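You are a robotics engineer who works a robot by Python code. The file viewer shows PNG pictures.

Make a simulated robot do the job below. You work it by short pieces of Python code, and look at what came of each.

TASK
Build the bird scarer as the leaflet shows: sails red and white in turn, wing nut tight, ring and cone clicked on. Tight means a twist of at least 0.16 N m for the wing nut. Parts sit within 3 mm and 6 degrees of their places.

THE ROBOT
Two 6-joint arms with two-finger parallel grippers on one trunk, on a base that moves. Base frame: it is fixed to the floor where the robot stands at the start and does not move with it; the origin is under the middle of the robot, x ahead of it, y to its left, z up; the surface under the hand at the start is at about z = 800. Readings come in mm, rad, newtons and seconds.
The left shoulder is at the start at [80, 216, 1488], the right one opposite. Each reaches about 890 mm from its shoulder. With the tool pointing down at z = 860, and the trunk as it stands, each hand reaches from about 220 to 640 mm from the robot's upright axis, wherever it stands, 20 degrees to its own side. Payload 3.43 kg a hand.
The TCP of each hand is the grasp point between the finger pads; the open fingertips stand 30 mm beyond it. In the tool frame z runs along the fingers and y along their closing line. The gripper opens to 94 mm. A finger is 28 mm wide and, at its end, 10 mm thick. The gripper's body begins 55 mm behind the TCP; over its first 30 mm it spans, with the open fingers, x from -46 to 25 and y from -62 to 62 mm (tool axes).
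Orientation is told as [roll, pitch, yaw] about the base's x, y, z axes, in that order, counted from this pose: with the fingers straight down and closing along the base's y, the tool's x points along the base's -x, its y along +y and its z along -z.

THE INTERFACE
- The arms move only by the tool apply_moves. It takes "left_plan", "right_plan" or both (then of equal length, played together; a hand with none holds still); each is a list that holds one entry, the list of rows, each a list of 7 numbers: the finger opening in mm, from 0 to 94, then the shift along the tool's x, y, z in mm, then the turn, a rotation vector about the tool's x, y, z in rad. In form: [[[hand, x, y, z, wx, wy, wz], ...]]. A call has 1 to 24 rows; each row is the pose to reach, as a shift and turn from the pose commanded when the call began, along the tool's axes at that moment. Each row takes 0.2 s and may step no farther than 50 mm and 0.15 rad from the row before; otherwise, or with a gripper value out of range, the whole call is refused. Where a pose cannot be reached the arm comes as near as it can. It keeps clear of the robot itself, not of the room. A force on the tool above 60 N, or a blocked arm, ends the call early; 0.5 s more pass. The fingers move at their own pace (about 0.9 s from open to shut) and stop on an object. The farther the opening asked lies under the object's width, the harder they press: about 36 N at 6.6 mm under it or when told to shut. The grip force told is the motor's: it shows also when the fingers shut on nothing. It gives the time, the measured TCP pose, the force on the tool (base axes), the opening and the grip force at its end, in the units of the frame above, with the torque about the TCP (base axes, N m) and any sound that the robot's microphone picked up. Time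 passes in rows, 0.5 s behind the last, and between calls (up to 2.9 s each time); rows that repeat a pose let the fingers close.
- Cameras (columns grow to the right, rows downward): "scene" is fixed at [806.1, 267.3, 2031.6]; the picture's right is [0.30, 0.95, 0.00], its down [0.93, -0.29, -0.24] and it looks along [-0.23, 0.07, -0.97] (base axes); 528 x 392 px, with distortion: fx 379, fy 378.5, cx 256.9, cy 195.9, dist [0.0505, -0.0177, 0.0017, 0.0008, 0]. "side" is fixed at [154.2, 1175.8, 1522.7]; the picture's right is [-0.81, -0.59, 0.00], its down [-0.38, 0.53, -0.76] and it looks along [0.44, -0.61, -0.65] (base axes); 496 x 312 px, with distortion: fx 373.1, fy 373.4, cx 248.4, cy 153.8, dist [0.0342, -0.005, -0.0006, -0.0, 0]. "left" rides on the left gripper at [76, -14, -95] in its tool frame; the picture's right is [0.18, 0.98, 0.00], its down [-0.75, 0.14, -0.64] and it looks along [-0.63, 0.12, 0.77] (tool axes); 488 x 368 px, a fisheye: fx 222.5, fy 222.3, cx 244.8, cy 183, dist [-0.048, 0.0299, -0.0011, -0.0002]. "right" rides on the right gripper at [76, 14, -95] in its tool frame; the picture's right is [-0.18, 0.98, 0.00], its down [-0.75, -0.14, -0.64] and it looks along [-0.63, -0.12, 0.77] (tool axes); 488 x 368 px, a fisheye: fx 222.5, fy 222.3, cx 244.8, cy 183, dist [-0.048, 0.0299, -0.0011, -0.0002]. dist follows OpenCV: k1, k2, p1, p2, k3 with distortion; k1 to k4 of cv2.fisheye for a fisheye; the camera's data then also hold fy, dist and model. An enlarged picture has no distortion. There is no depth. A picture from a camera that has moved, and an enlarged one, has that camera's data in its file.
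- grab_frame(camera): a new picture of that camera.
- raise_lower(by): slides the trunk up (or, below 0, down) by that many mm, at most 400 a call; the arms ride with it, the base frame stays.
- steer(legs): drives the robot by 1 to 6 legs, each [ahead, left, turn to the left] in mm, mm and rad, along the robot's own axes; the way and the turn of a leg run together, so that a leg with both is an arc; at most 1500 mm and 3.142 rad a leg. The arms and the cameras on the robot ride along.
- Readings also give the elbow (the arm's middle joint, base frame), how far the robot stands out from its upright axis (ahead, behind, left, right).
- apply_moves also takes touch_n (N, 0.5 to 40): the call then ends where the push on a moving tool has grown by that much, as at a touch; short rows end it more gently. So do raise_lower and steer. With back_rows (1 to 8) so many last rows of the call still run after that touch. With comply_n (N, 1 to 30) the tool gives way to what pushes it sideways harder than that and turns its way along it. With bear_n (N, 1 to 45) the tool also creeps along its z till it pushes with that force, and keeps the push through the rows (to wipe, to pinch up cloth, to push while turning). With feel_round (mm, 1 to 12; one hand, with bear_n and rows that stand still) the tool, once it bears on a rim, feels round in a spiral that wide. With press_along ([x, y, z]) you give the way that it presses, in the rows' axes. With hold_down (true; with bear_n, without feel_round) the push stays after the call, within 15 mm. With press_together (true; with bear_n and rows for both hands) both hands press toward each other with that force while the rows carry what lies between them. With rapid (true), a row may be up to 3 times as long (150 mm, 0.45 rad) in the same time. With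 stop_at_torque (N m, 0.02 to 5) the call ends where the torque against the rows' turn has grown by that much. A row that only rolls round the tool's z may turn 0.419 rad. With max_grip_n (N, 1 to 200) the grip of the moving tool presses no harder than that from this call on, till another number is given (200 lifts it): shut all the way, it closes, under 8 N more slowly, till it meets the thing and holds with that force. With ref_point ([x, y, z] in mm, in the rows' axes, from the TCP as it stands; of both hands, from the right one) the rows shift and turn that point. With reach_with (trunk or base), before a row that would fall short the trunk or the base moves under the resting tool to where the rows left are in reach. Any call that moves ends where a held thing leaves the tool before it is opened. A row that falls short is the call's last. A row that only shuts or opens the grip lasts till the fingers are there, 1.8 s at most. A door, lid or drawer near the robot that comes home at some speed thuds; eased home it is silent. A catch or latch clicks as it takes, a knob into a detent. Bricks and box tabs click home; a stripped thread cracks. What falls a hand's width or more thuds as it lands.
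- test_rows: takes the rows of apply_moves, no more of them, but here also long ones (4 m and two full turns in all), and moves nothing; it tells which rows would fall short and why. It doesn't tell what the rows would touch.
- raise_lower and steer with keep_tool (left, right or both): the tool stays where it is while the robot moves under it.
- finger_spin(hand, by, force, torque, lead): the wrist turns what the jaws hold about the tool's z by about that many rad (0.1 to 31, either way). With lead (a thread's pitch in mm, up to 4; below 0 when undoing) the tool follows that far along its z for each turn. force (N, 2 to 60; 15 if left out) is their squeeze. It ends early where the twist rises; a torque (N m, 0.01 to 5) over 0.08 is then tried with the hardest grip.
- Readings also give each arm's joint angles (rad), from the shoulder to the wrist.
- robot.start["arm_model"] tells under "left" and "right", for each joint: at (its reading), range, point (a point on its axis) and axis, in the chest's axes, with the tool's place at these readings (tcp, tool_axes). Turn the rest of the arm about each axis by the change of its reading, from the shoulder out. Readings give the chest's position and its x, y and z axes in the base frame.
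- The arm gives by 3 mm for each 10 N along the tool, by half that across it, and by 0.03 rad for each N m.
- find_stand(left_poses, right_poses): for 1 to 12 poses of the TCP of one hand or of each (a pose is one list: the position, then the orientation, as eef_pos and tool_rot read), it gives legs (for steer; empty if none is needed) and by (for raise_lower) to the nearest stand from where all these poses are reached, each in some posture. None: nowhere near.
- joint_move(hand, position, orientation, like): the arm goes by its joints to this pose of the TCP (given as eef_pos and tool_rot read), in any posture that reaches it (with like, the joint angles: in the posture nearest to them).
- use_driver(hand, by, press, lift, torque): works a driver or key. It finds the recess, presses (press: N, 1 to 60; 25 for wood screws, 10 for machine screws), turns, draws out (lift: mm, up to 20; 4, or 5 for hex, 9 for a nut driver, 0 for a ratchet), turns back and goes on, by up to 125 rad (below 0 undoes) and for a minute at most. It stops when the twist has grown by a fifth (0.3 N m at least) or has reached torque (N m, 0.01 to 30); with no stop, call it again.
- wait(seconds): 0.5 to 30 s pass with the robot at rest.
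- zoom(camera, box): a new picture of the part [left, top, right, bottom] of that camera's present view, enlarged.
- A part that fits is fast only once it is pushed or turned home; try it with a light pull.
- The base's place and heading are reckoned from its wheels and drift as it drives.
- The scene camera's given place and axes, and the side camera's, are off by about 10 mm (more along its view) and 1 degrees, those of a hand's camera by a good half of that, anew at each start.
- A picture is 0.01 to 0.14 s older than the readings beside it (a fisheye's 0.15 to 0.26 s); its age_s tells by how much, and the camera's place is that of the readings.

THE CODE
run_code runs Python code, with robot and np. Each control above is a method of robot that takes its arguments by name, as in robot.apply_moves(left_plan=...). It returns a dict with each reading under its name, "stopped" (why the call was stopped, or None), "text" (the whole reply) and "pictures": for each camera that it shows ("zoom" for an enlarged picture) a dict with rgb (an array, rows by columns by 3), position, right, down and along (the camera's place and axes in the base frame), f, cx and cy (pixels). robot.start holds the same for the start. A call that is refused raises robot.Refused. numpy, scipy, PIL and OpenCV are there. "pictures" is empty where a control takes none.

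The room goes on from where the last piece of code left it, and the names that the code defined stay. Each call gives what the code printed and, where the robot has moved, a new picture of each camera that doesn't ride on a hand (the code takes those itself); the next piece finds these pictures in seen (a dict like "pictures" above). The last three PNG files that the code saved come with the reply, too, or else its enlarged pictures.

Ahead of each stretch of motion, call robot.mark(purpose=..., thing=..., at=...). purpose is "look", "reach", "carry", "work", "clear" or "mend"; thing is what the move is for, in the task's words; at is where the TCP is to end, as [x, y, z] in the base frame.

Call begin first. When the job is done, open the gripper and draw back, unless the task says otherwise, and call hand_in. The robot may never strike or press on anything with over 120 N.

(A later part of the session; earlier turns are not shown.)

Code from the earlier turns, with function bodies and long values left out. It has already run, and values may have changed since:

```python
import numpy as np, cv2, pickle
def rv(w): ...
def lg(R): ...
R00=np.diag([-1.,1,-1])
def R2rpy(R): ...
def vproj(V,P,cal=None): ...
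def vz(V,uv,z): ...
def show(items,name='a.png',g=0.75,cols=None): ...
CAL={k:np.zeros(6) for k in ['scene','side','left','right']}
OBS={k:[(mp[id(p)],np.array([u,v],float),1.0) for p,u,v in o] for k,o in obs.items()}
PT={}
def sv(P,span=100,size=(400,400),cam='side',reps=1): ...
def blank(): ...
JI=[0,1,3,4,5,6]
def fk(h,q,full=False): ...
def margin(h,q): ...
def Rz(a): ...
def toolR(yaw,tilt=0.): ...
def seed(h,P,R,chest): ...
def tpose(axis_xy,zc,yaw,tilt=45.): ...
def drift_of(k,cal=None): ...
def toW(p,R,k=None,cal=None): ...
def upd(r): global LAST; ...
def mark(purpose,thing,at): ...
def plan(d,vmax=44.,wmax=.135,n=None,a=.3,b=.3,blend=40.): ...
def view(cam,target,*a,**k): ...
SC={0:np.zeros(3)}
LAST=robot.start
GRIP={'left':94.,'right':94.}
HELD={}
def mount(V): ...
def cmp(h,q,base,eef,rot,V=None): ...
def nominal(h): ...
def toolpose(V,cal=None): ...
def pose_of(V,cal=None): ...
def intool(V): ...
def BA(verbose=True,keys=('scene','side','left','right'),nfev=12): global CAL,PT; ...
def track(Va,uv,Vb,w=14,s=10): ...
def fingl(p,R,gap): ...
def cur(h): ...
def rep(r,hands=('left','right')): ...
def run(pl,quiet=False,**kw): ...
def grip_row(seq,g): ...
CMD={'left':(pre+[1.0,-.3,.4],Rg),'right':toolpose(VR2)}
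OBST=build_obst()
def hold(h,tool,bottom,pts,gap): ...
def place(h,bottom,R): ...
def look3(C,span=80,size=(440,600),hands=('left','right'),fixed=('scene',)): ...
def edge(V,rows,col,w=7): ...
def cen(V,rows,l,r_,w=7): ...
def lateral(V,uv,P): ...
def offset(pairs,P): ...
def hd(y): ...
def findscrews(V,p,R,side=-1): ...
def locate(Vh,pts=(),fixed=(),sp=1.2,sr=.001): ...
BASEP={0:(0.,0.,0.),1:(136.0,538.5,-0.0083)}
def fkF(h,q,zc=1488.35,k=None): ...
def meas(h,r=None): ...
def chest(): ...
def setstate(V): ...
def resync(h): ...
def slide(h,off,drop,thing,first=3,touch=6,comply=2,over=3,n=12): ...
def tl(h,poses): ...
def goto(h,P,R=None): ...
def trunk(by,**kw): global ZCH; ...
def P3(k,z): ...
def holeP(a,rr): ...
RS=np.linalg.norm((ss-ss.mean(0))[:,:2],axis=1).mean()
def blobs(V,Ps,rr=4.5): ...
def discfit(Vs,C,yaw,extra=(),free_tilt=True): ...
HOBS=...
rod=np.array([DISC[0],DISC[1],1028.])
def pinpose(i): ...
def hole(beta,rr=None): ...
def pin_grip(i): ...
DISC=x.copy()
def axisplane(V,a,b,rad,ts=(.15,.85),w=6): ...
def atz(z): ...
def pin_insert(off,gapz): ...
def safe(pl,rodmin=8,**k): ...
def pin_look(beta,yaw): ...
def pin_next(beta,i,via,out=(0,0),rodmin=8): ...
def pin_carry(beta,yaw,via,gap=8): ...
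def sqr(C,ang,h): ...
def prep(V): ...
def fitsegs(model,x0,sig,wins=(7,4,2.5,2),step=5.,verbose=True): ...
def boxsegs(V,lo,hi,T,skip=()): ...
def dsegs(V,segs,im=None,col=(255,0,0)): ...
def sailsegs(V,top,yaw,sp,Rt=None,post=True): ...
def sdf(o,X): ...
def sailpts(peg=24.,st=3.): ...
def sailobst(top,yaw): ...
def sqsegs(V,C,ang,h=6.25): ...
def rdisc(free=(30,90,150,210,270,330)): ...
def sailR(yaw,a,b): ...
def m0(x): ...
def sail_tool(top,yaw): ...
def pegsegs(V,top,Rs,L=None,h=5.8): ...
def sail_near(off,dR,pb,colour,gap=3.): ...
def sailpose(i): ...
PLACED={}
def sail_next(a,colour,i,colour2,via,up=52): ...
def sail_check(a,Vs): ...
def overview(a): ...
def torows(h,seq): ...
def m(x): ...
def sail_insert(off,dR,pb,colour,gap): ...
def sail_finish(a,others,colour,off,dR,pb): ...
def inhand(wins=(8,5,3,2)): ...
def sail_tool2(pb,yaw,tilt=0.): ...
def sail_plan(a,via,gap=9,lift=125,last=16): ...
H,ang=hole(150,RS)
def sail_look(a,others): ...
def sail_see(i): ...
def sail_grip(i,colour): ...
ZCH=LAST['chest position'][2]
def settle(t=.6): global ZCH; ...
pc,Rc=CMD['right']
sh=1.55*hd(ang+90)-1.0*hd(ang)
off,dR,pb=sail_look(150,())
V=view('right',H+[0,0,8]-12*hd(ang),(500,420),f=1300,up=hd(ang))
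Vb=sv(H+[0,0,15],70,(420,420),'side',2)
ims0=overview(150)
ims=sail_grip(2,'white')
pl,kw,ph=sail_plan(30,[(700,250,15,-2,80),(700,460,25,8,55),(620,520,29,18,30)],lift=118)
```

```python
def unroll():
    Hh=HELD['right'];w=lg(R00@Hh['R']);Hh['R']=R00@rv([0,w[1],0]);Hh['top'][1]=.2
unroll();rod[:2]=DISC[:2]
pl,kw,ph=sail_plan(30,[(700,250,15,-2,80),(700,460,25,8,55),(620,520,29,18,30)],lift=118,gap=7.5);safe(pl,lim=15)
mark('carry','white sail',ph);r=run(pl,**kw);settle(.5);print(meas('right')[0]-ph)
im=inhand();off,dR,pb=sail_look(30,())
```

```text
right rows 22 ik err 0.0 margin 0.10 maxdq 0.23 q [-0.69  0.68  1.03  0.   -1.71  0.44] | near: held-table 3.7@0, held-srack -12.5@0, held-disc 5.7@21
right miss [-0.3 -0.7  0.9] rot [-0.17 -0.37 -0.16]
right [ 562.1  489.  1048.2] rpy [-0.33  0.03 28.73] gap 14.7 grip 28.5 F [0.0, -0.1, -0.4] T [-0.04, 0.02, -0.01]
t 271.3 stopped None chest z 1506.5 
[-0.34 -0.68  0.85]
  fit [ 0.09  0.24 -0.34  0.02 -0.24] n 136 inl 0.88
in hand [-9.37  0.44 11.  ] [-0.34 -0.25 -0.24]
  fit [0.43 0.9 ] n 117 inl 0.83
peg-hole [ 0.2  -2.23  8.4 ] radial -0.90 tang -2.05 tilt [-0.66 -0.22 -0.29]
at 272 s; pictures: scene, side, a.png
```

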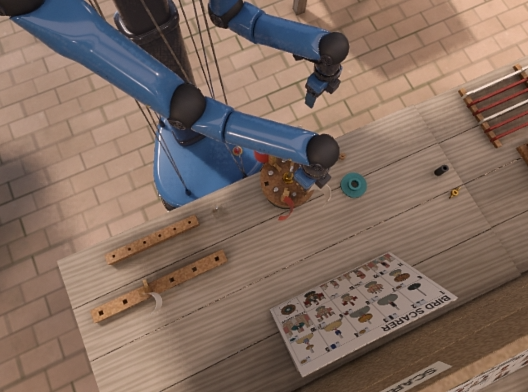

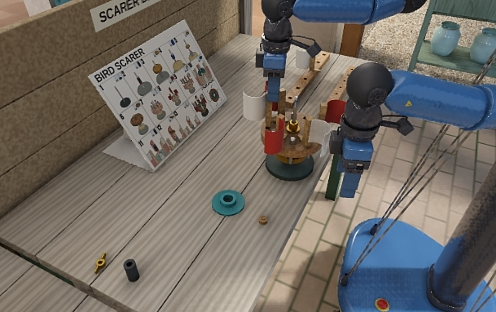

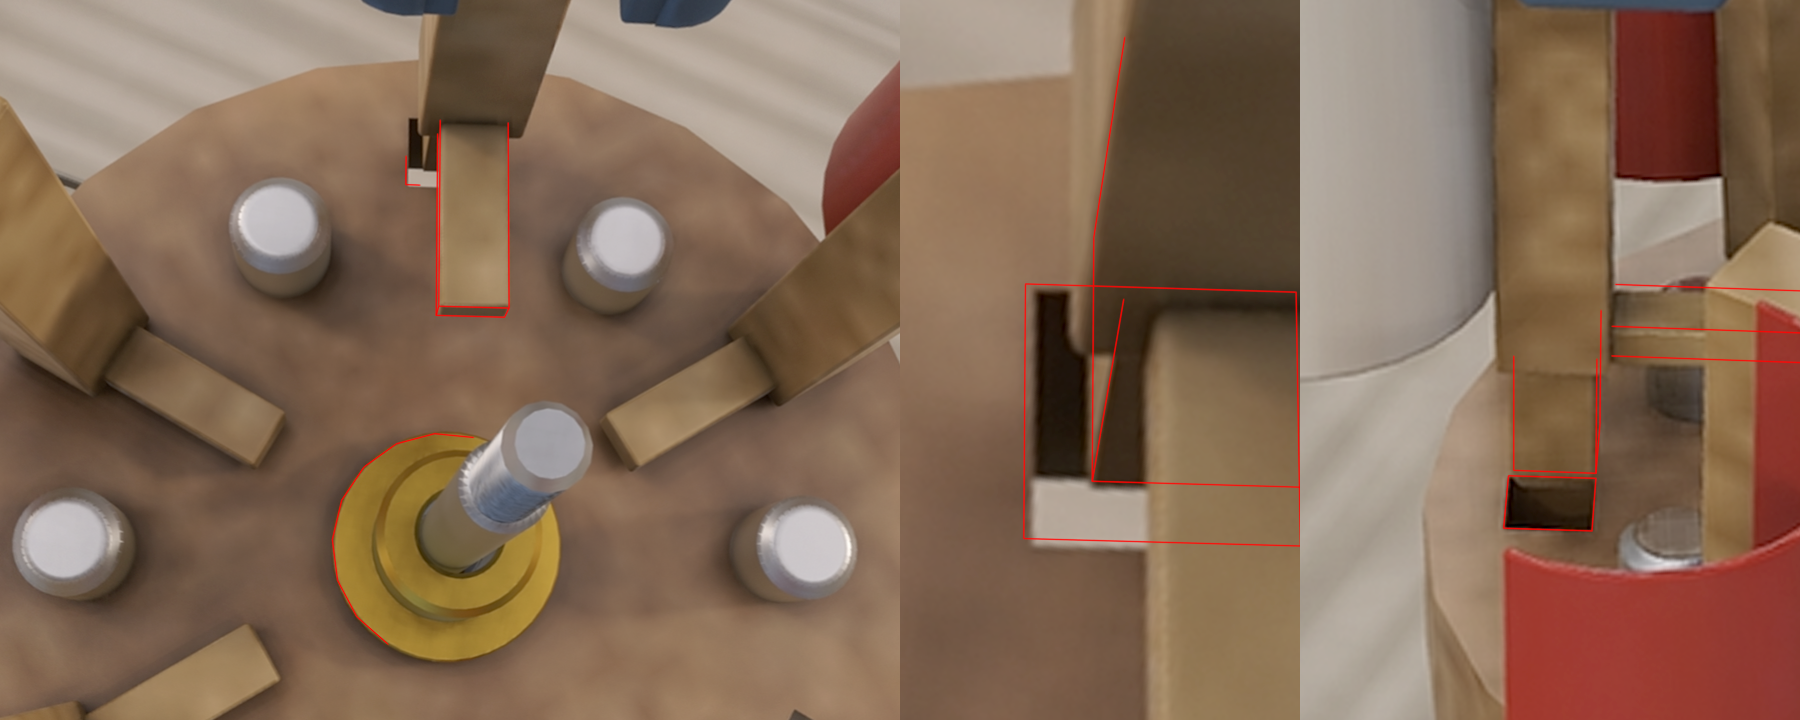

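```python
H,ang=hole(30,RS)
o=-.55*hd(ang)-1.6*hd(ang+90)+[0,0,8.4]
sail_near(o,np.eye(3),pb,'white',gap=4.2);settle(.5);off,dR,pb=sail_look(30,())
```

```text
right miss [-0.4 -0.9 -0.4] rot [-0.26 -0.31 -0.04]
right [ 561.8  490.5 1042.7] rpy [-0.38  0.13 28.85] gap 14.7 grip 28.1 F [-0.3, -0.4, -0.6] T [0.05, 0.02, 0.01]
t 272.9 stopped None chest z 1506.5 
  fit [0.57 1.46] n 119 inl 0.86
peg-hole [ 0.62 -0.06  4.77] radial 0.51 tang -0.35 tilt [-0.62 -0.33 -0.29]
at 273 s; pictures: scene, side, a.png
```

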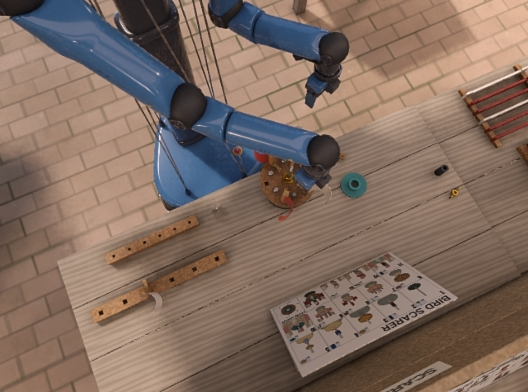

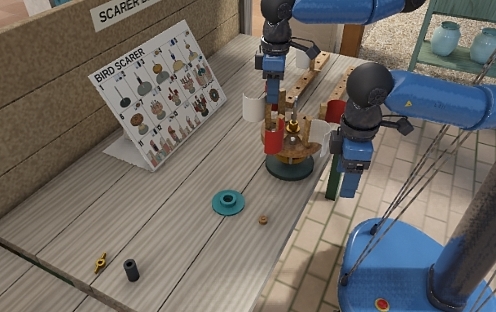

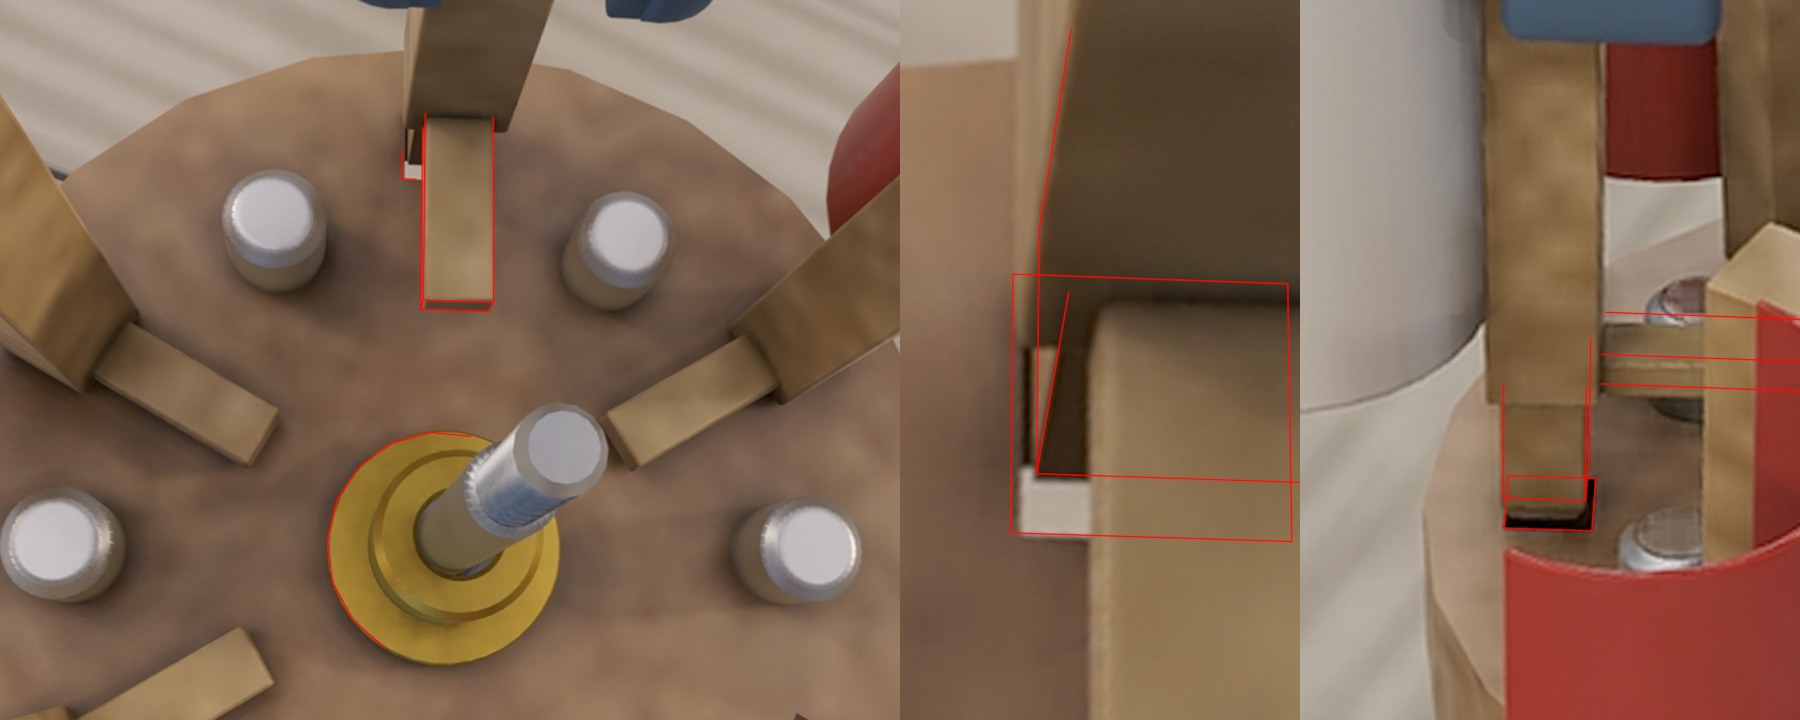

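```python
ok=sail_insert(.8*hd(ang),np.eye(3),pb,'white',3.4);print(ZCH)
blank()
if ok:
    sail_next(30,'white',3,'white',[(640,330,18,1052)],up=44)
    settle(.5);rdisc((270,));overview(30)
    ims=sail_grip(3,'white');unroll();rod[:2]=DISC[:2]
    pl,kw,ph=sail_plan(270,[(640,150,-40,-6,80),(528,320,-88,10,40)],lift=112,gap=7.5,last=12);print(kw);safe(pl,lim=30)
    mark('carry','white sail',ph);r=run(pl,**kw);settle(.5);print(meas('right')[0]-ph)
    im=inhand();off,dR,pb=sail_look(270,())
```

```text
right miss [0.5 0.5 4.5] rot [-0.2  -0.21 -0.02]
right [ 562.   491.5 1021.2] rpy [-0.28  0.18 28.87] gap 14.7 grip 28.2 F [0.1, 0.1, 1.5] T [-0.02, 0.05, 0.0]
t 275.6 stopped stopped in row 5 (right hand): the force on the tool changed by as much as was asked; the commanded pose now lies on the row's line, as far along as the tool got chest z 1506.5 
down 23.3 of 23.4
1506.5
right rows 21 ik err 0.0 margin 0.12 maxdq 0.09 q [ 0.37  0.42  1.07 -0.01 -1.53 -0.27] | near: fing-s@30 5.3@0, fing-sail3 5.9@18
right miss [-0.9 -1.4 -1.9] rot [ 0.14 -0.39 -0.17]
right [703.7 -37.1 918. ] rpy [0.08 2.36 8.64] gap 33.9 grip 0.0 F [0.1, -0.1, 0.3] T [-0.01, 0.02, 0.0]
t 281.5 stopped None chest z 1506.5 
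  fit [510.98 461.62  29.1  924.68  -0.32   0.05] n 42 inl 0.98
  fit [-2.19 -0.59  0.67  0.96  0.04  3.76] n 149 inl 0.89
  fit [ 1.09 -0.07  0.04 -0.28 -1.23] n 200 inl 0.79
post from hand [-10.23   1.31   8.9 ]
right [705.1 -34.8 917.6] rpy [0.09 2.41 8.76] gap 15.3 grip 19.4 F [0.2, -0.1, -0.1] T [-0.06, 0.01, 0.0]
t 283.1 stopped None chest z 1506.5 
  fit [-1.21  0.46 -0.93  0.33  0.33] n 136 inl 0.85
in hand [-7.79  0.46  7.99] [-0.93 -0.86  0.32]
{}
right rows 24 ik err 0.0 margin 0.04 maxdq 0.21 q [-0.66  0.35  1.57  0.01 -1.9   2.51] | near: held-table 6.8@0, held-srack -12.2@0, held-disc 6.3@23, held-p@300 17.5@23, held-p@240 18.5@23, held-boss 18.0@23, held-rod 24.8@23, held-s@210 29.8@23, held-s@330 29.3@23
right miss [-1.7 -0.3 -1. ] rot [ 0.27 -0.5   0.3 ]
right [ 508.1  401.  1044. ] rpy [  0.5    1.13 -90.59] gap 15.2 grip 24.2 F [0.0, -0.1, -0.3] T [0.01, 0.04, 0.0]
t 288.4 stopped None chest z 1506.5 
[-1.68 -0.31 -0.99]
  fit [-0.22  0.17  0.05 -0.25  0.43] n 136 inl 0.79
in hand [-7.57  0.37  7.99] [ 0.04 -1.11  0.43]
  fit [ 0.5  -0.32] n 117 inl 0.91
peg-hole [-0.9   0.31  6.49] radial -0.29 tang -0.91 tilt [0.55 0.03 0.73]
at 289 s; pictures: scene, side, z.png, a.png
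```

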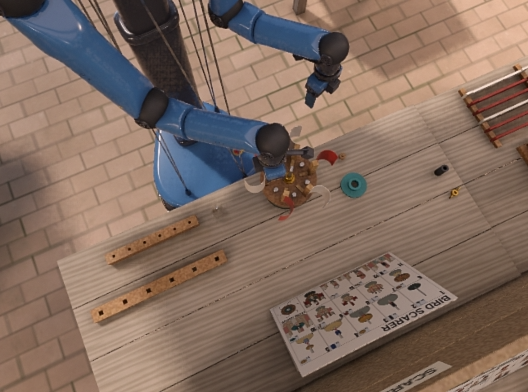

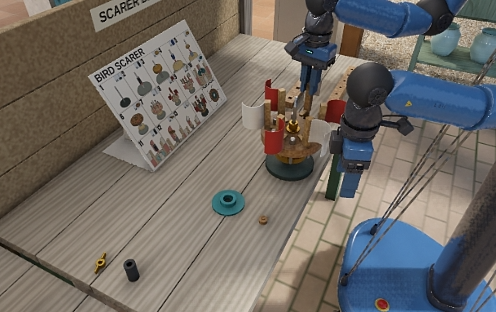

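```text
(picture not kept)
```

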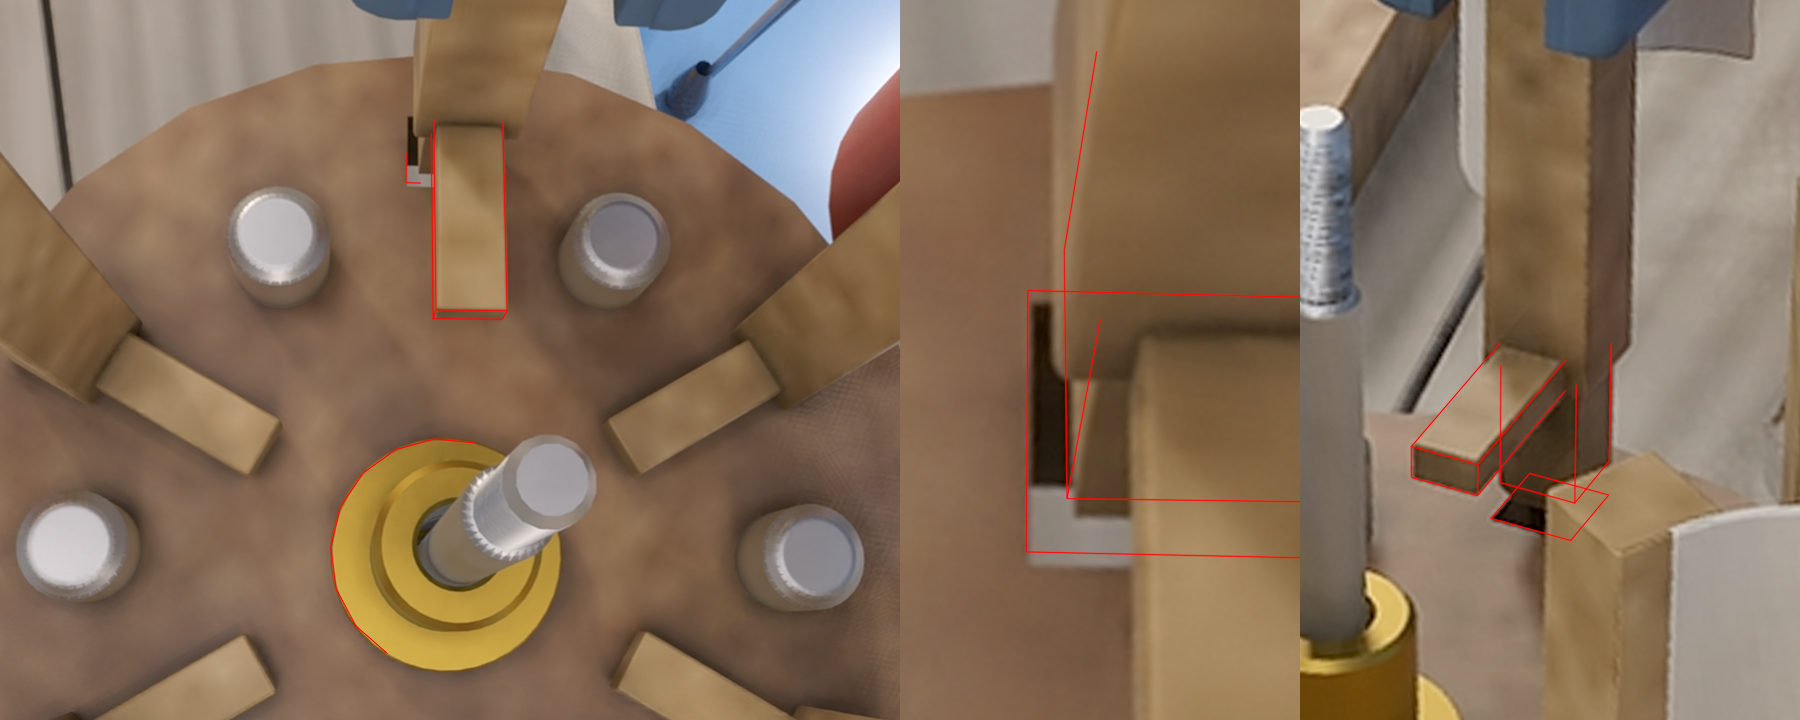

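```python
H,ang=hole(270,RS)
o=-.35*hd(ang)-.85*hd(ang+90)+[0,0,6.5]
sail_near(o,np.eye(3),pb,'white',gap=4.2);settle(.5);off,dR,pb=sail_look(270,())
```

```text
right miss [-0.6  0.3 -1.8] rot [ 0.41 -0.61  0.3 ]
right [ 510.1  401.2 1040.9] rpy [  0.61   1.27 -90.59] gap 15.2 grip 24.0 F [-0.6, 0.3, -0.7] T [0.0, -0.01, 0.01]
t 289.7 stopped None chest z 1506.5 
  fit [ 0.57 -0.1 ] n 122 inl 0.85
peg-hole [ 0.47 -0.37  2.43] radial 0.36 tang 0.47 tilt [0.59 0.07 0.72]
at 290 s; pictures: scene, side, a.png
```

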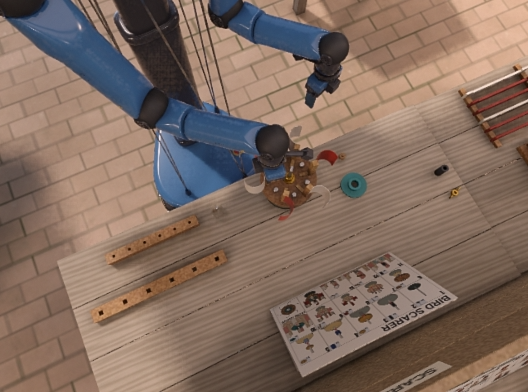

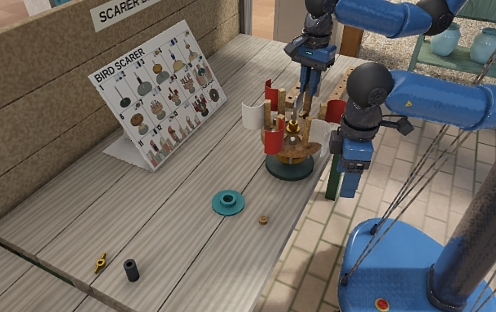

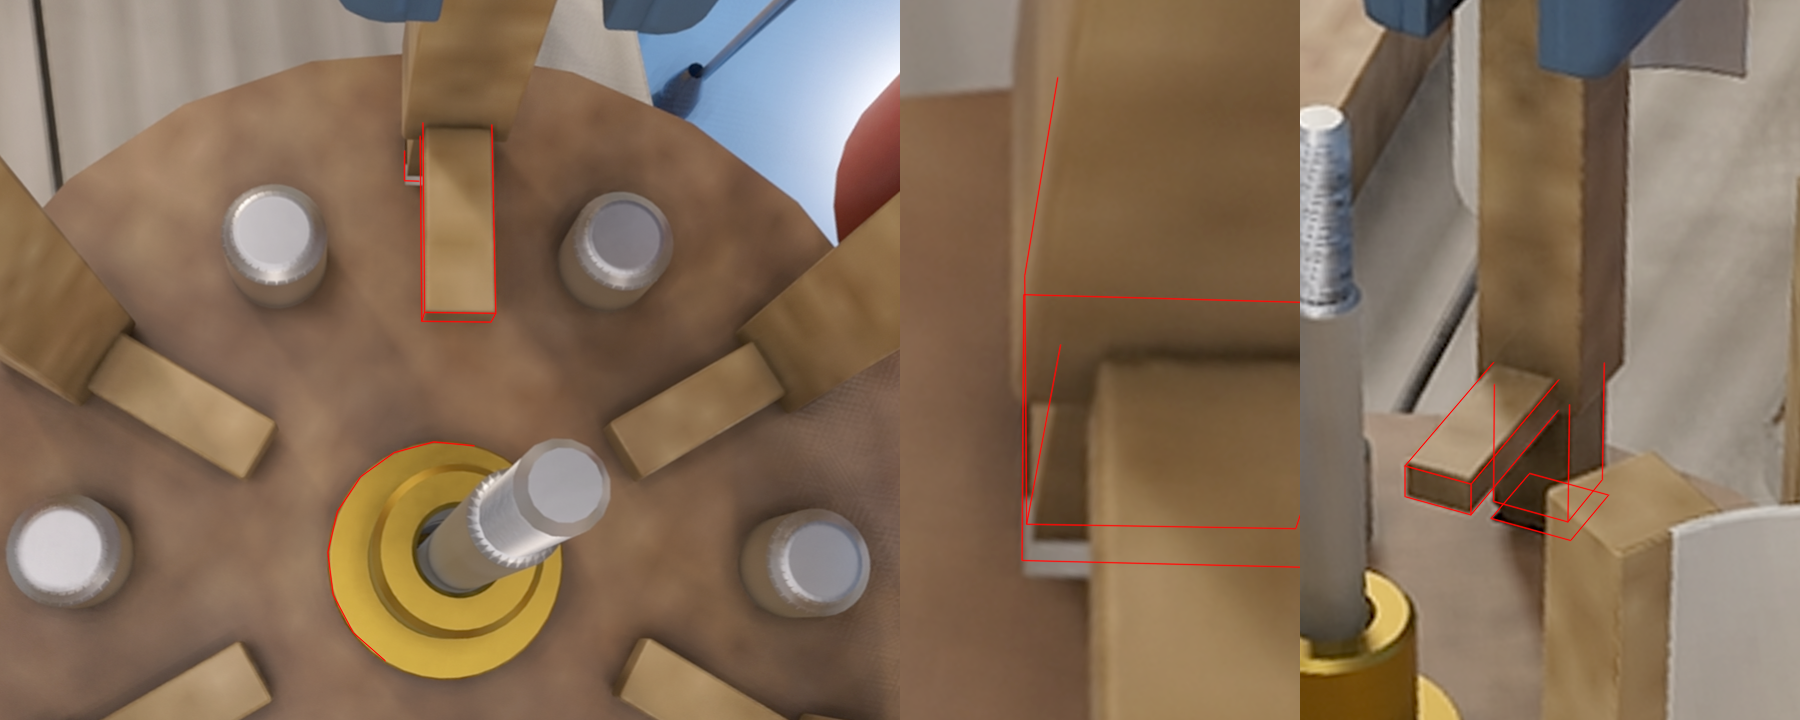

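```python
ok=sail_insert(.2*hd(ang)+.2*hd(ang+90),np.eye(3),pb,'white',2.6)
chC=(np.array([55,668,1506.]),Rz(-.3));rod[:2]=DISC[:2]
def rp(z): return np.array([*rod[:2],z])
for n,h,P_,R_ in [('ring','left',P3('ring',844),toolR(-25)),('ringhi','left',P3('ring',1040),toolR(-35)),('rod','left',rp(1080),toolR(-50)),('rodlo','left',rp(974),toolR(-50)),('spA','left',P3('spA',850),toolR(10)),('nut','left',P3('nut',832),toolR(10)),
    ('park','right',np.array([450,245,1052.]),toolR(32,45)),('cone','right',*tpose(PT['cone'],820,-5)),('conerod','right',*tpose(rod,1045,5))]:
    q,e=seed(h,P_,R_,chC);print(n,'%.1f m %.2f'%(e,margin(h,q)),q[JI],fk(h,q,True)[2][3].round())
print(PT['nut'],PT['spA'],PT['ring']);blank()
```

```text
right miss [-0.7  0.3  1.2] rot [-0.14 -0.38 -0.33]
right [ 509.8  401.4 1018.2] rpy [  0.38   0.72 -91.23] gap 15.2 grip 23.6 F [-0.1, -0.1, 1.8] T [-0.04, 0.02, -0.01]
t 292.4 stopped stopped in row 5 (right hand): the force on the tool changed by as much as was asked; the commanded pose now lies on the row's line, as far along as the tool got chest z 1506.5 
down 21.7 of 22.6
ring 0.0 m 0.66 [-0.13  0.18  1.17  0.   -1.35 -0.01] [ 179.  203. -350.]
ringhi 0.0 m 0.03 [-0.13  0.16  1.81  0.   -1.97 -0.18] [ 174.  204. -351.]
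rod 0.0 m 0.04 [-0.59  0.46  1.51  0.   -1.96  0.02] [ 241.  108. -308.]
rodlo 0.0 m 0.36 [-0.59  0.42  1.23  0.   -1.65  0.02] [ 231.  115. -316.]
spA 0.0 m 0.66 [ 0.59  0.22  1.13 -0.   -1.35 -0.11] [ 176.  280. -345.]
nut 2.2 m 0.07 [ 0.58  0.77  0.11 -0.   -0.87 -0.11] [ 312.  369. -235.]
park 0.0 m 0.38 [ 0.51  0.06  1.78  0.77 -1.62 -1.23] [ 131. -244. -359.]
cone 0.0 m 1.02 [ 0.28  0.13  1.05  0.68 -0.56 -0.96] [ 159. -238. -355.]
conerod 0.0 m 0.47 [-0.33 -0.16  2.1   0.04 -1.15 -0.05] [  59. -223. -363.]
[675.47 990.25 810.27] [595.06 968.78 849.14] [560.63 684.24 818.49]
at 292 s; pictures: scene, side, z.png
```

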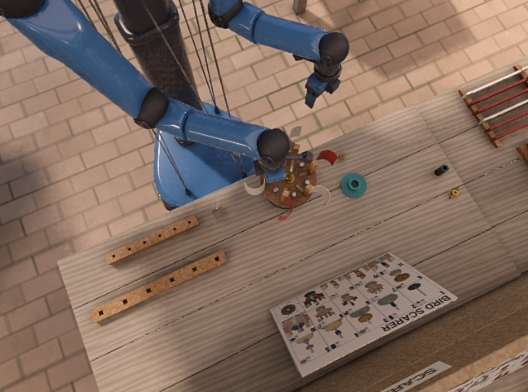

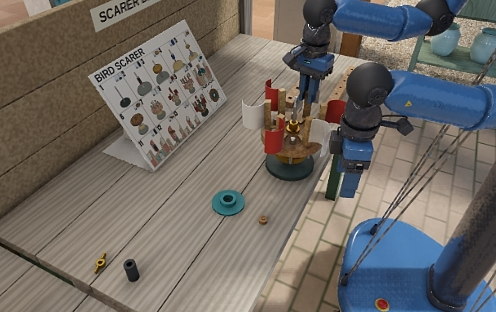

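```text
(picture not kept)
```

```python
H,ang=hole(270,RS);HELD['right']=None;OBST['s@270']=sailobst(H+[0,0,84.3],ang);PLACED[270]='white'
cp,cR=chest();T=cR@chC[1].T
parkB=T@(np.array([455,240,1052.])-chC[0])+cp;RparkB=T@toolR(30,45);print(parkB,np.degrees(R2rpy(RparkB)))
p,R=CMD['right'];GRIP['right']=30
pl=plan({'right':[(p+[0,0,45],R,None,26),(np.array([560,280,1060.]),toolR(-40,8),None,60),(parkB,RparkB,70)]},a=.2,b=.25);safe(pl)
mark('clear','white sail',parkB);run({'right':[(p,R,30)]},quiet=True);r=run(pl)
Vs=sv(rod+[0,0,-70],330,(800,800),'scene',2);Vd=sv(rod+[0,0,-80],330,(950,800),'side',2)
sg=[]
for a in (30,90,150,210,270,330): print(a,end='');sg+=sail_check(a,(Vs,Vd))
show([dsegs(Vs,sg),dsegs(Vd,sg)],'a.png')
```

```text
[ 658.47   60.32 1051.85] [ -0.   -45.    61.81]
right rows 24 ik err 0.0 margin 0.00 maxdq 0.21 q [ 0.5   0.07  1.78  0.76 -1.6  -1.21] | near: fing-s@270 4.4@1
right miss [-1.4  0.8  1.8] rot [ 0.04 -0.47 -0.28]
right [ 657.1   61.1 1053.7] rpy [ -0.56 -45.25  61.93] gap 69.9 grip 0.1 F [-0.4, 0.6, -0.2] T [0.0, -0.01, 0.0]
t 298.7 stopped None chest z 1506.5 
30  fit [-0.38 -0.29  0.69 -0.38  0.01  2.62] n 142 inl 0.85
90  fit [-0.23  0.4   1.03  0.79 -0.49  1.8 ] n 131 inl 0.85
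150  fit [0.04 0.07 0.75 0.02 0.08 1.8 ] n 131 inl 0.91
210  fit [-0.59 -0.26  0.72 -0.12 -1.93  1.31] n 143 inl 0.86
270  fit [-0.43 -0.29  0.47 -0.12 -0.31  1.68] n 129 inl 0.84
330  fit [ 1.18  0.91  0.63  1.73 -1.09  1.99] n 129 inl 0.88
at 299 s; pictures: scene, side, a.png
```

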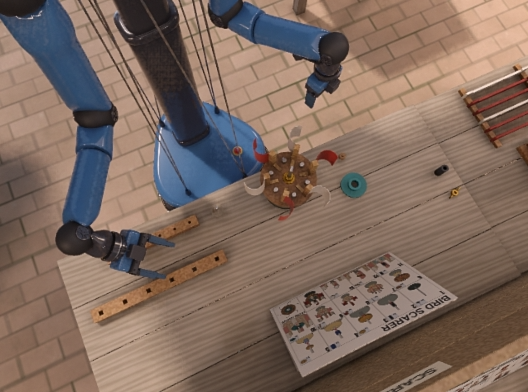

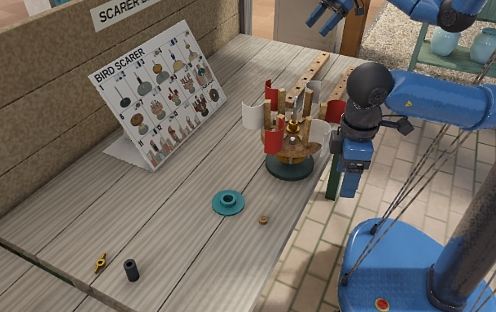

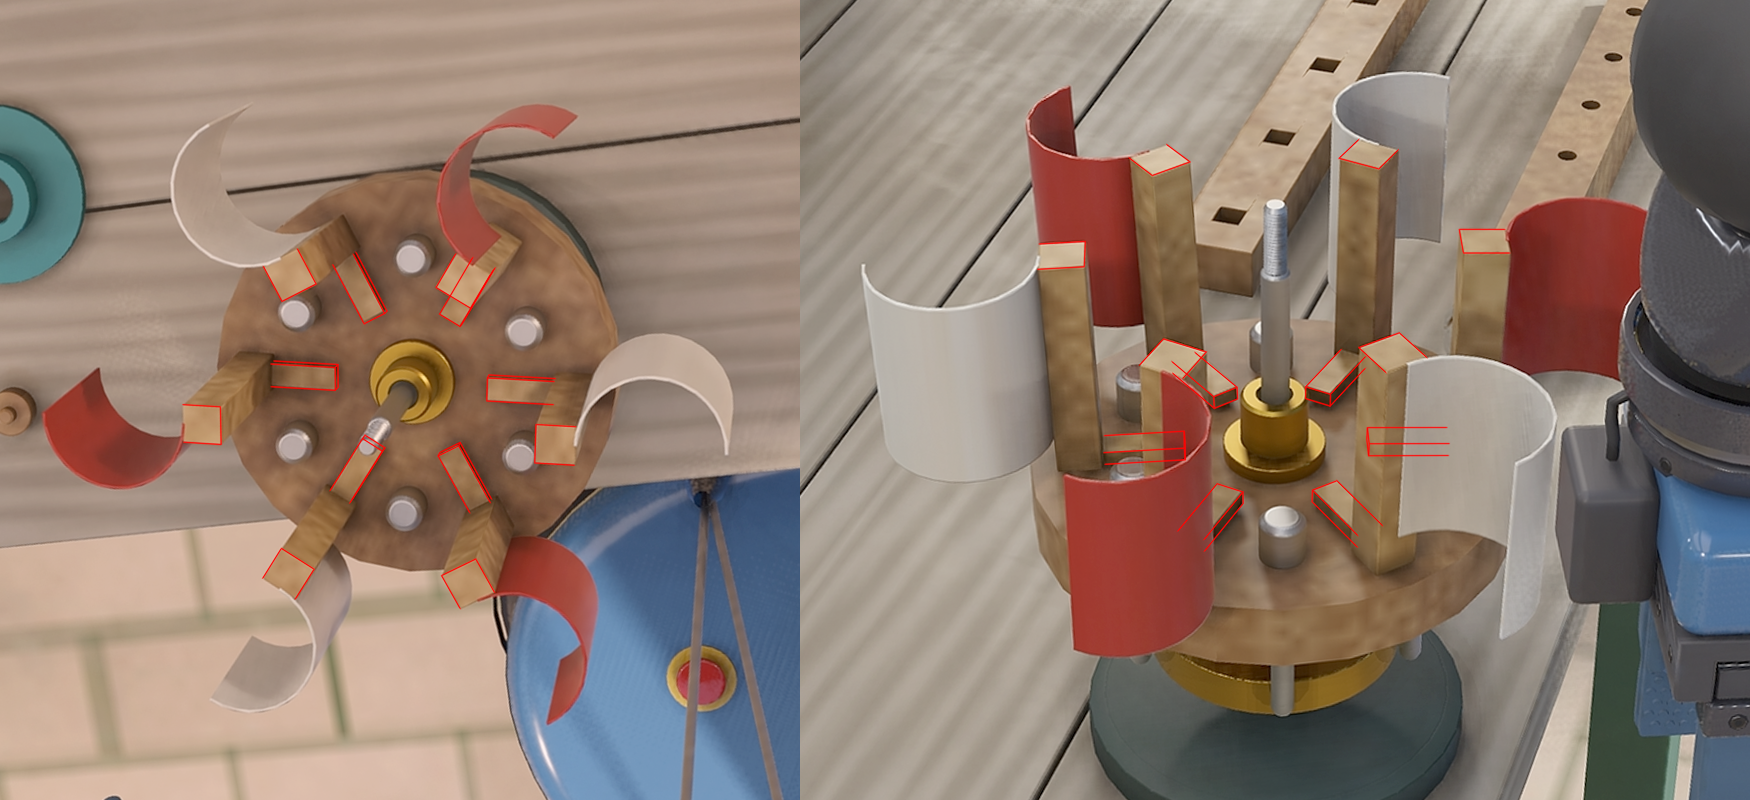

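```python
import inspect
import dis
cp,cR=chest(); print(cp,np.arctan2(cR[1,0],cR[0,0]))
for h in CMD: print(h,np.round(CMD[h][0],1),np.round(CMD[h][1],2).tolist(),GRIP[h])
chC=(np.array([55,668,1506.]),Rz(-.3))
th=-.3-np.arctan2(cR[1,0],cR[0,0]); dl=(cR.T@(chC[0]-cp))[:2]
M=np.array([[np.sin(th),np.cos(th)-1],[1-np.cos(th),np.sin(th)]])/th
leg=[*np.linalg.solve(M,dl),th]; print(leg)
for s in np.linspace(0,1,9):
    t=th*s
    d=(np.array([[np.sin(t),np.cos(t)-1],[1-np.cos(t),np.sin(t)]])/th)@np.array(leg[:2])
    c=cp+cR@np.array([d[0],d[1],0]); R=cR@Rz(t)
    print(round(s,2),np.round(c[:2]),[np.round(R@cR.T@(CMD[h][0]-cp)+c) for h in CMD])
print(LAST.keys())
print(LAST['text'])
print({k:np.round(v,1) for k,v in PT.items() if k in('ring','spA','nut','cone','leafBL','rodtop')})
print(CAL['d2'],CAL['d1'])
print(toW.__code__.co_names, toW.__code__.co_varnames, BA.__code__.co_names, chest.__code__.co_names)
```

```text
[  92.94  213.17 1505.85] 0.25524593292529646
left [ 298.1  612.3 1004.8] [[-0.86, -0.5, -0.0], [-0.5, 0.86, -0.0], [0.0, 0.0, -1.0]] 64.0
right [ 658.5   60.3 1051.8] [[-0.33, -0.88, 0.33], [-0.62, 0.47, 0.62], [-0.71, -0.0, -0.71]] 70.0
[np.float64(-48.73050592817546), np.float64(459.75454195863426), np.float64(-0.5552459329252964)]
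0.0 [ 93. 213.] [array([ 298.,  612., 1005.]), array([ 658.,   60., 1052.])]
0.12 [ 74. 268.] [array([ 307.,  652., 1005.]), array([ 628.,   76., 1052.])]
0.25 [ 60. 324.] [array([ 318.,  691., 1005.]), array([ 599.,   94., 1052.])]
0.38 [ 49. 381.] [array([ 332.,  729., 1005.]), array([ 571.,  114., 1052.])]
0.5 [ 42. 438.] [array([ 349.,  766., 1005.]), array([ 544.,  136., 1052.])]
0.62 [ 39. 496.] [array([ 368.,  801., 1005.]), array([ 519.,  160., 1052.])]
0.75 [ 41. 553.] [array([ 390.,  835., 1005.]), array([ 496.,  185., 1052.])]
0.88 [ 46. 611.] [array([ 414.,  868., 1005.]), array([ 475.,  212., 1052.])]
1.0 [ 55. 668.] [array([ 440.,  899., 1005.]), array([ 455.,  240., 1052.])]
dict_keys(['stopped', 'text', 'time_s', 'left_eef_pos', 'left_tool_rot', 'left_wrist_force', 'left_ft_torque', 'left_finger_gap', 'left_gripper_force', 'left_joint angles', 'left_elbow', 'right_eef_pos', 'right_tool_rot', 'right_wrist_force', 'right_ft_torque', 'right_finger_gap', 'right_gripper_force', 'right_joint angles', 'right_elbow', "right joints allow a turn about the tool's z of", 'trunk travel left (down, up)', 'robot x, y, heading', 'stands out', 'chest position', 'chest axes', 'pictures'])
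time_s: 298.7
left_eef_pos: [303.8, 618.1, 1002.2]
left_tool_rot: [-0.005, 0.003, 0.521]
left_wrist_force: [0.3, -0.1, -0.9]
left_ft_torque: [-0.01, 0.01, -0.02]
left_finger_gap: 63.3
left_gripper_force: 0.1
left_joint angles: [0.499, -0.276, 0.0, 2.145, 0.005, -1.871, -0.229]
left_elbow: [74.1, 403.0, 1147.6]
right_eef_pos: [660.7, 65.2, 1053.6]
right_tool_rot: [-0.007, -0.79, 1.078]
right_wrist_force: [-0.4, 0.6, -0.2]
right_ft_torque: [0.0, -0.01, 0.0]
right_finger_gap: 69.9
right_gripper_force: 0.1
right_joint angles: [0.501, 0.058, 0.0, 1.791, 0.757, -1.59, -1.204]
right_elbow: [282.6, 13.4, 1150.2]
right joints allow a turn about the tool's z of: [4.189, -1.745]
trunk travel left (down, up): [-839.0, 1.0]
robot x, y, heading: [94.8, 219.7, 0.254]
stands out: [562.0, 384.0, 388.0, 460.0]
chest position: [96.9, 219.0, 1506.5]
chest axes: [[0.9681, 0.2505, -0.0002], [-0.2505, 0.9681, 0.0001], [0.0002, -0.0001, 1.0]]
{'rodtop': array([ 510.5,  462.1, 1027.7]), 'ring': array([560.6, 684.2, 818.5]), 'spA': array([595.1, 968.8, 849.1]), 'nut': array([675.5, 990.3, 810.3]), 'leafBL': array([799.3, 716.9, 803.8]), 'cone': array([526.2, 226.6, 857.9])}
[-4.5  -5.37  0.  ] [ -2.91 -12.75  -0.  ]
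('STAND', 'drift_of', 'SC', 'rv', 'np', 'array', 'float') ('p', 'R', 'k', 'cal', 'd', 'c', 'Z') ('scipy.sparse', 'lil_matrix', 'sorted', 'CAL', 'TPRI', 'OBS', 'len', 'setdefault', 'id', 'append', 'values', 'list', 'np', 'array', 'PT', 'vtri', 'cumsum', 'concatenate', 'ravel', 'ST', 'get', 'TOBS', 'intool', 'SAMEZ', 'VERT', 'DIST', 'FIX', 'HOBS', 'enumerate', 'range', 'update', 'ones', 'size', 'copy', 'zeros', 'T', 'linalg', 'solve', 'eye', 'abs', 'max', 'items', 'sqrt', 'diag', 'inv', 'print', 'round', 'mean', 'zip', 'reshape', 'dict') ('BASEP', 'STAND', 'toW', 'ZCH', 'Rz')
at 299 s; pictures: none, as the robot has not moved
```

```python
cp_old,cR_old=chest()
mark('reach','ring',[440,899,1005])
r=upd(robot.steer(legs=[[float(x) for x in leg]]))
print(r['text'])
```

```text
time_s: 302.1
left_eef_pos: [439.2, 907.3, 1002.2]
left_tool_rot: [-0.004, 0.0, -0.016]
left_wrist_force: [1.1, -0.3, -0.5]
left_ft_torque: [0.04, 0.01, 0.0]
left_finger_gap: 63.3
left_gripper_force: 0.1
left_joint angles: [0.499, -0.276, 0.0, 2.145, 0.005, -1.871, -0.229]
left_elbow: [131.2, 841.6, 1151.4]
right_eef_pos: [462.9, 250.3, 1054.9]
right_tool_rot: [-0.007, -0.791, 0.542]
right_wrist_force: [-1.1, -0.5, -0.2]
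right_ft_torque: [0.0, -0.02, -0.01]
right_finger_gap: 69.9
right_gripper_force: 0.1
right_joint angles: [0.503, 0.059, 0.0, 1.789, 0.759, -1.593, -1.206]
right_elbow: [115.1, 398.6, 1148.3]
trunk travel left (down, up): [-839.0, 1.0]
robot x, y, heading: [60.4, 670.4, -0.286]
stands out: [562.0, 394.0, 386.0, 462.0]
chest position: [57.1, 670.4, 1506.8]
chest axes: [[0.9601, -0.2798, -0.0003], [0.2798, 0.9601, 0.0016], [-0.0001, -0.0016, 1.0]]
at 302 s; pictures: scene, side
```

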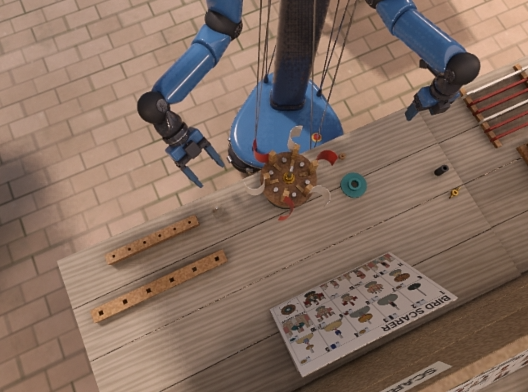

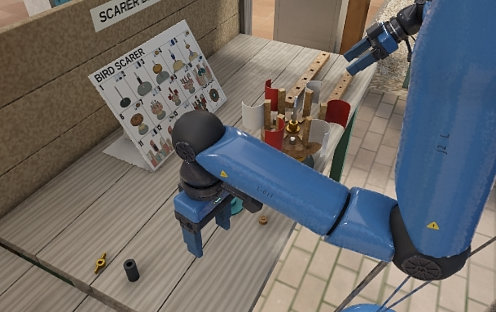

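```python
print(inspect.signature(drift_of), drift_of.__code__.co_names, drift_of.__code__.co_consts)
hd1=np.arctan2(r['chest axes'][0][1],r['chest axes'][0][0]); print(hd1)
rs=[r]+[upd(robot.grab_frame(camera='left')) for _ in range(0)]
STAND=3; SC[3]=np.array([500.,600,0]); BASEP[3]=(58.5,670.4,-0.2845); CAL['d3']=np.array([-4.,-6.,0.]); ZCH=1506.5
print(chest())
print(meas('left'),meas('right'))
Vl=view('left',[580,830,810],(900,900),span=520,up=[1,0,0],zf=3)
Vr=view('right',[530,420,900],(900,900),span=520,up=[0,0,1],zf=3)
print(type(Vl),Vl.keys())
def mk(V,names):
    im=V['rgb'].copy() if 'rgb' in V else None
    return [(k,np.round(vproj(V,PT[k]),1)) for k in names]
print(mk(Vl,['ring','spA','nut','leafBL']),mk(Vr,['ring','cone','leafBL','rodtop']))
show([Vl,Vr],'a.png',cols=2)
```

```text
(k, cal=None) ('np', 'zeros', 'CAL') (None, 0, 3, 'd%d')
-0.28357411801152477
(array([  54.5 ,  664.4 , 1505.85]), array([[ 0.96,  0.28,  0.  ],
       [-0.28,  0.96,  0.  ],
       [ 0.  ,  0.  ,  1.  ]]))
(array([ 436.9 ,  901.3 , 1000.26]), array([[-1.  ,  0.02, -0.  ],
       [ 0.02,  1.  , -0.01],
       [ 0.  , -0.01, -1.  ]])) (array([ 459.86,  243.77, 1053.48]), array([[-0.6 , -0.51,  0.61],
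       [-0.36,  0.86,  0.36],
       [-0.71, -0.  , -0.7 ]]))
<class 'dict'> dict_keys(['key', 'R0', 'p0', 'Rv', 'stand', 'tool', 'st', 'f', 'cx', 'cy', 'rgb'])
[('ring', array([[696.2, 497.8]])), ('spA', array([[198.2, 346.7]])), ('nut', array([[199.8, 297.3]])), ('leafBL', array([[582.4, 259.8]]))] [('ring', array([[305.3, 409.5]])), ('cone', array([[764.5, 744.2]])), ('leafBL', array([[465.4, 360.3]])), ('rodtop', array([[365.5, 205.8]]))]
at 302 s; pictures: a.png
```

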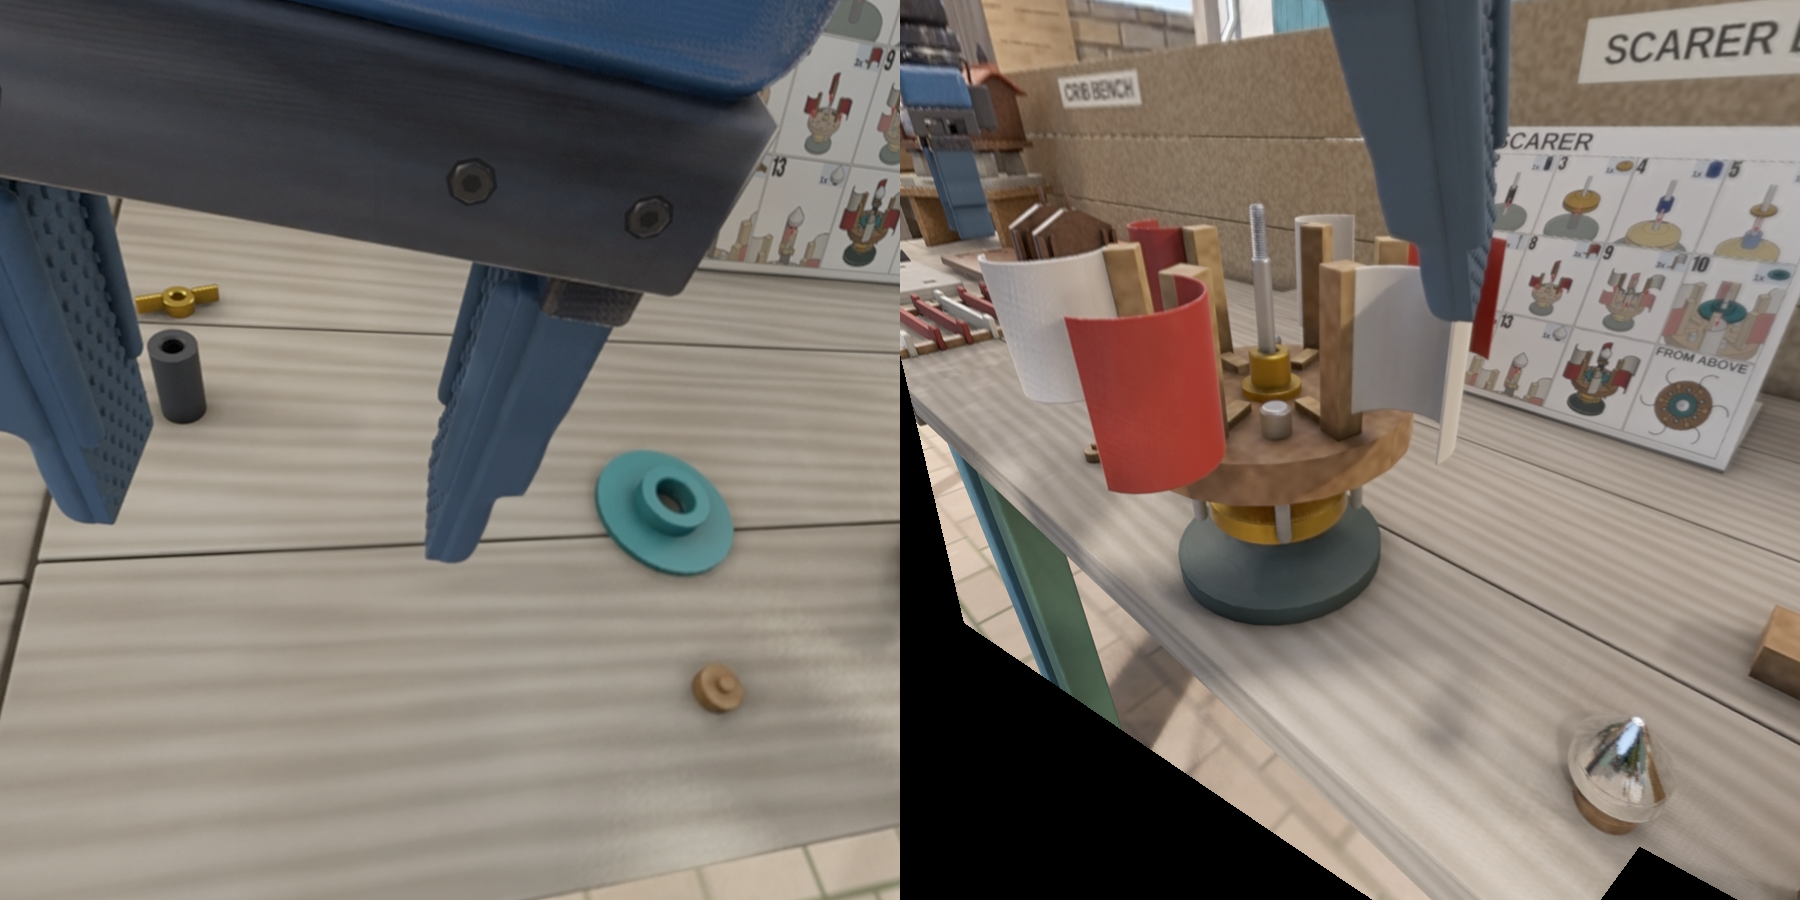

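```python
def around(V,uv,z): return vz(V,np.array(uv,float),z)
tg={'ring':('left',Vl,(676,494)),'spA':('left',Vl,(174,345)),'nut':('left',Vl,(178,296)),'cone':('right',Vr,(737,722)),'rodtop':('right',Vr,(357,206))}
VV={}
for k,(c,V,uv) in tg.items():
    P=np.ravel(around(V,uv,PT[k][2])); print(k,P,P-PT[k])
    VV[k]=view(c,P,(400,400),span=70,up=[0,0,1] if c=='right' else [1,0,0],reps=2)
show(list(VV.values()),'a.png',cols=5)
print([ (k,len(v)) for k,v in OBS.items()])
print(HOBS[-1][1:2],HOBS[-1][3:])
```

```text
ring [561.58 696.82 818.49] [ 0.96 12.58  0.  ]
spA [593.81 980.23 849.14] [-1.25 11.45  0.  ]
nut [ 673.56 1002.87  810.27] [-1.92 12.62  0.  ]
cone [527.08 237.78 857.9 ] [ 0.92 11.14  0.  ]
rodtop [ 506.75  463.88 1027.73] [-3.78  1.81  0.  ]
[('rodtop', 3), ('rodbase', 3), ('washer', 5), ('ring', 4), ('bell', 6), ('spA', 5), ('spB', 5), ('nut', 4), ('boss', 6), ('leafBL', 5), ('tab2', 2), ('cone', 6), ('blue', 7), ('pin0', 5), ('pin1', 5), ('pin2', 5), ('pin3', 4), ('pin4', 4), ('pin5', 4), ('sail0', 4), ('sail1', 3), ('sail2', 4), ('sail3', 5), ('sail4', 3), ('sail5', 3), ('tip0', 3), ('tip5', 2), ('sq0', 2), ('sq1', 2), ('sq2', 2), ('sq3', 2), ('sq4', 2), ('sq5', 2), ('rd0', 2), ('rd1', 2), ('rd2', 2), ('rd3', 2), ('rd4', 2), ('rd5', 2), ('h0', 3), ('h1', 3), ('h2', 3), ('h3', 3), ('h4', 3), ('h5', 2)]
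((340, 196),) ('scB', -1, -1, 1)
at 302 s; pictures: a.png
```

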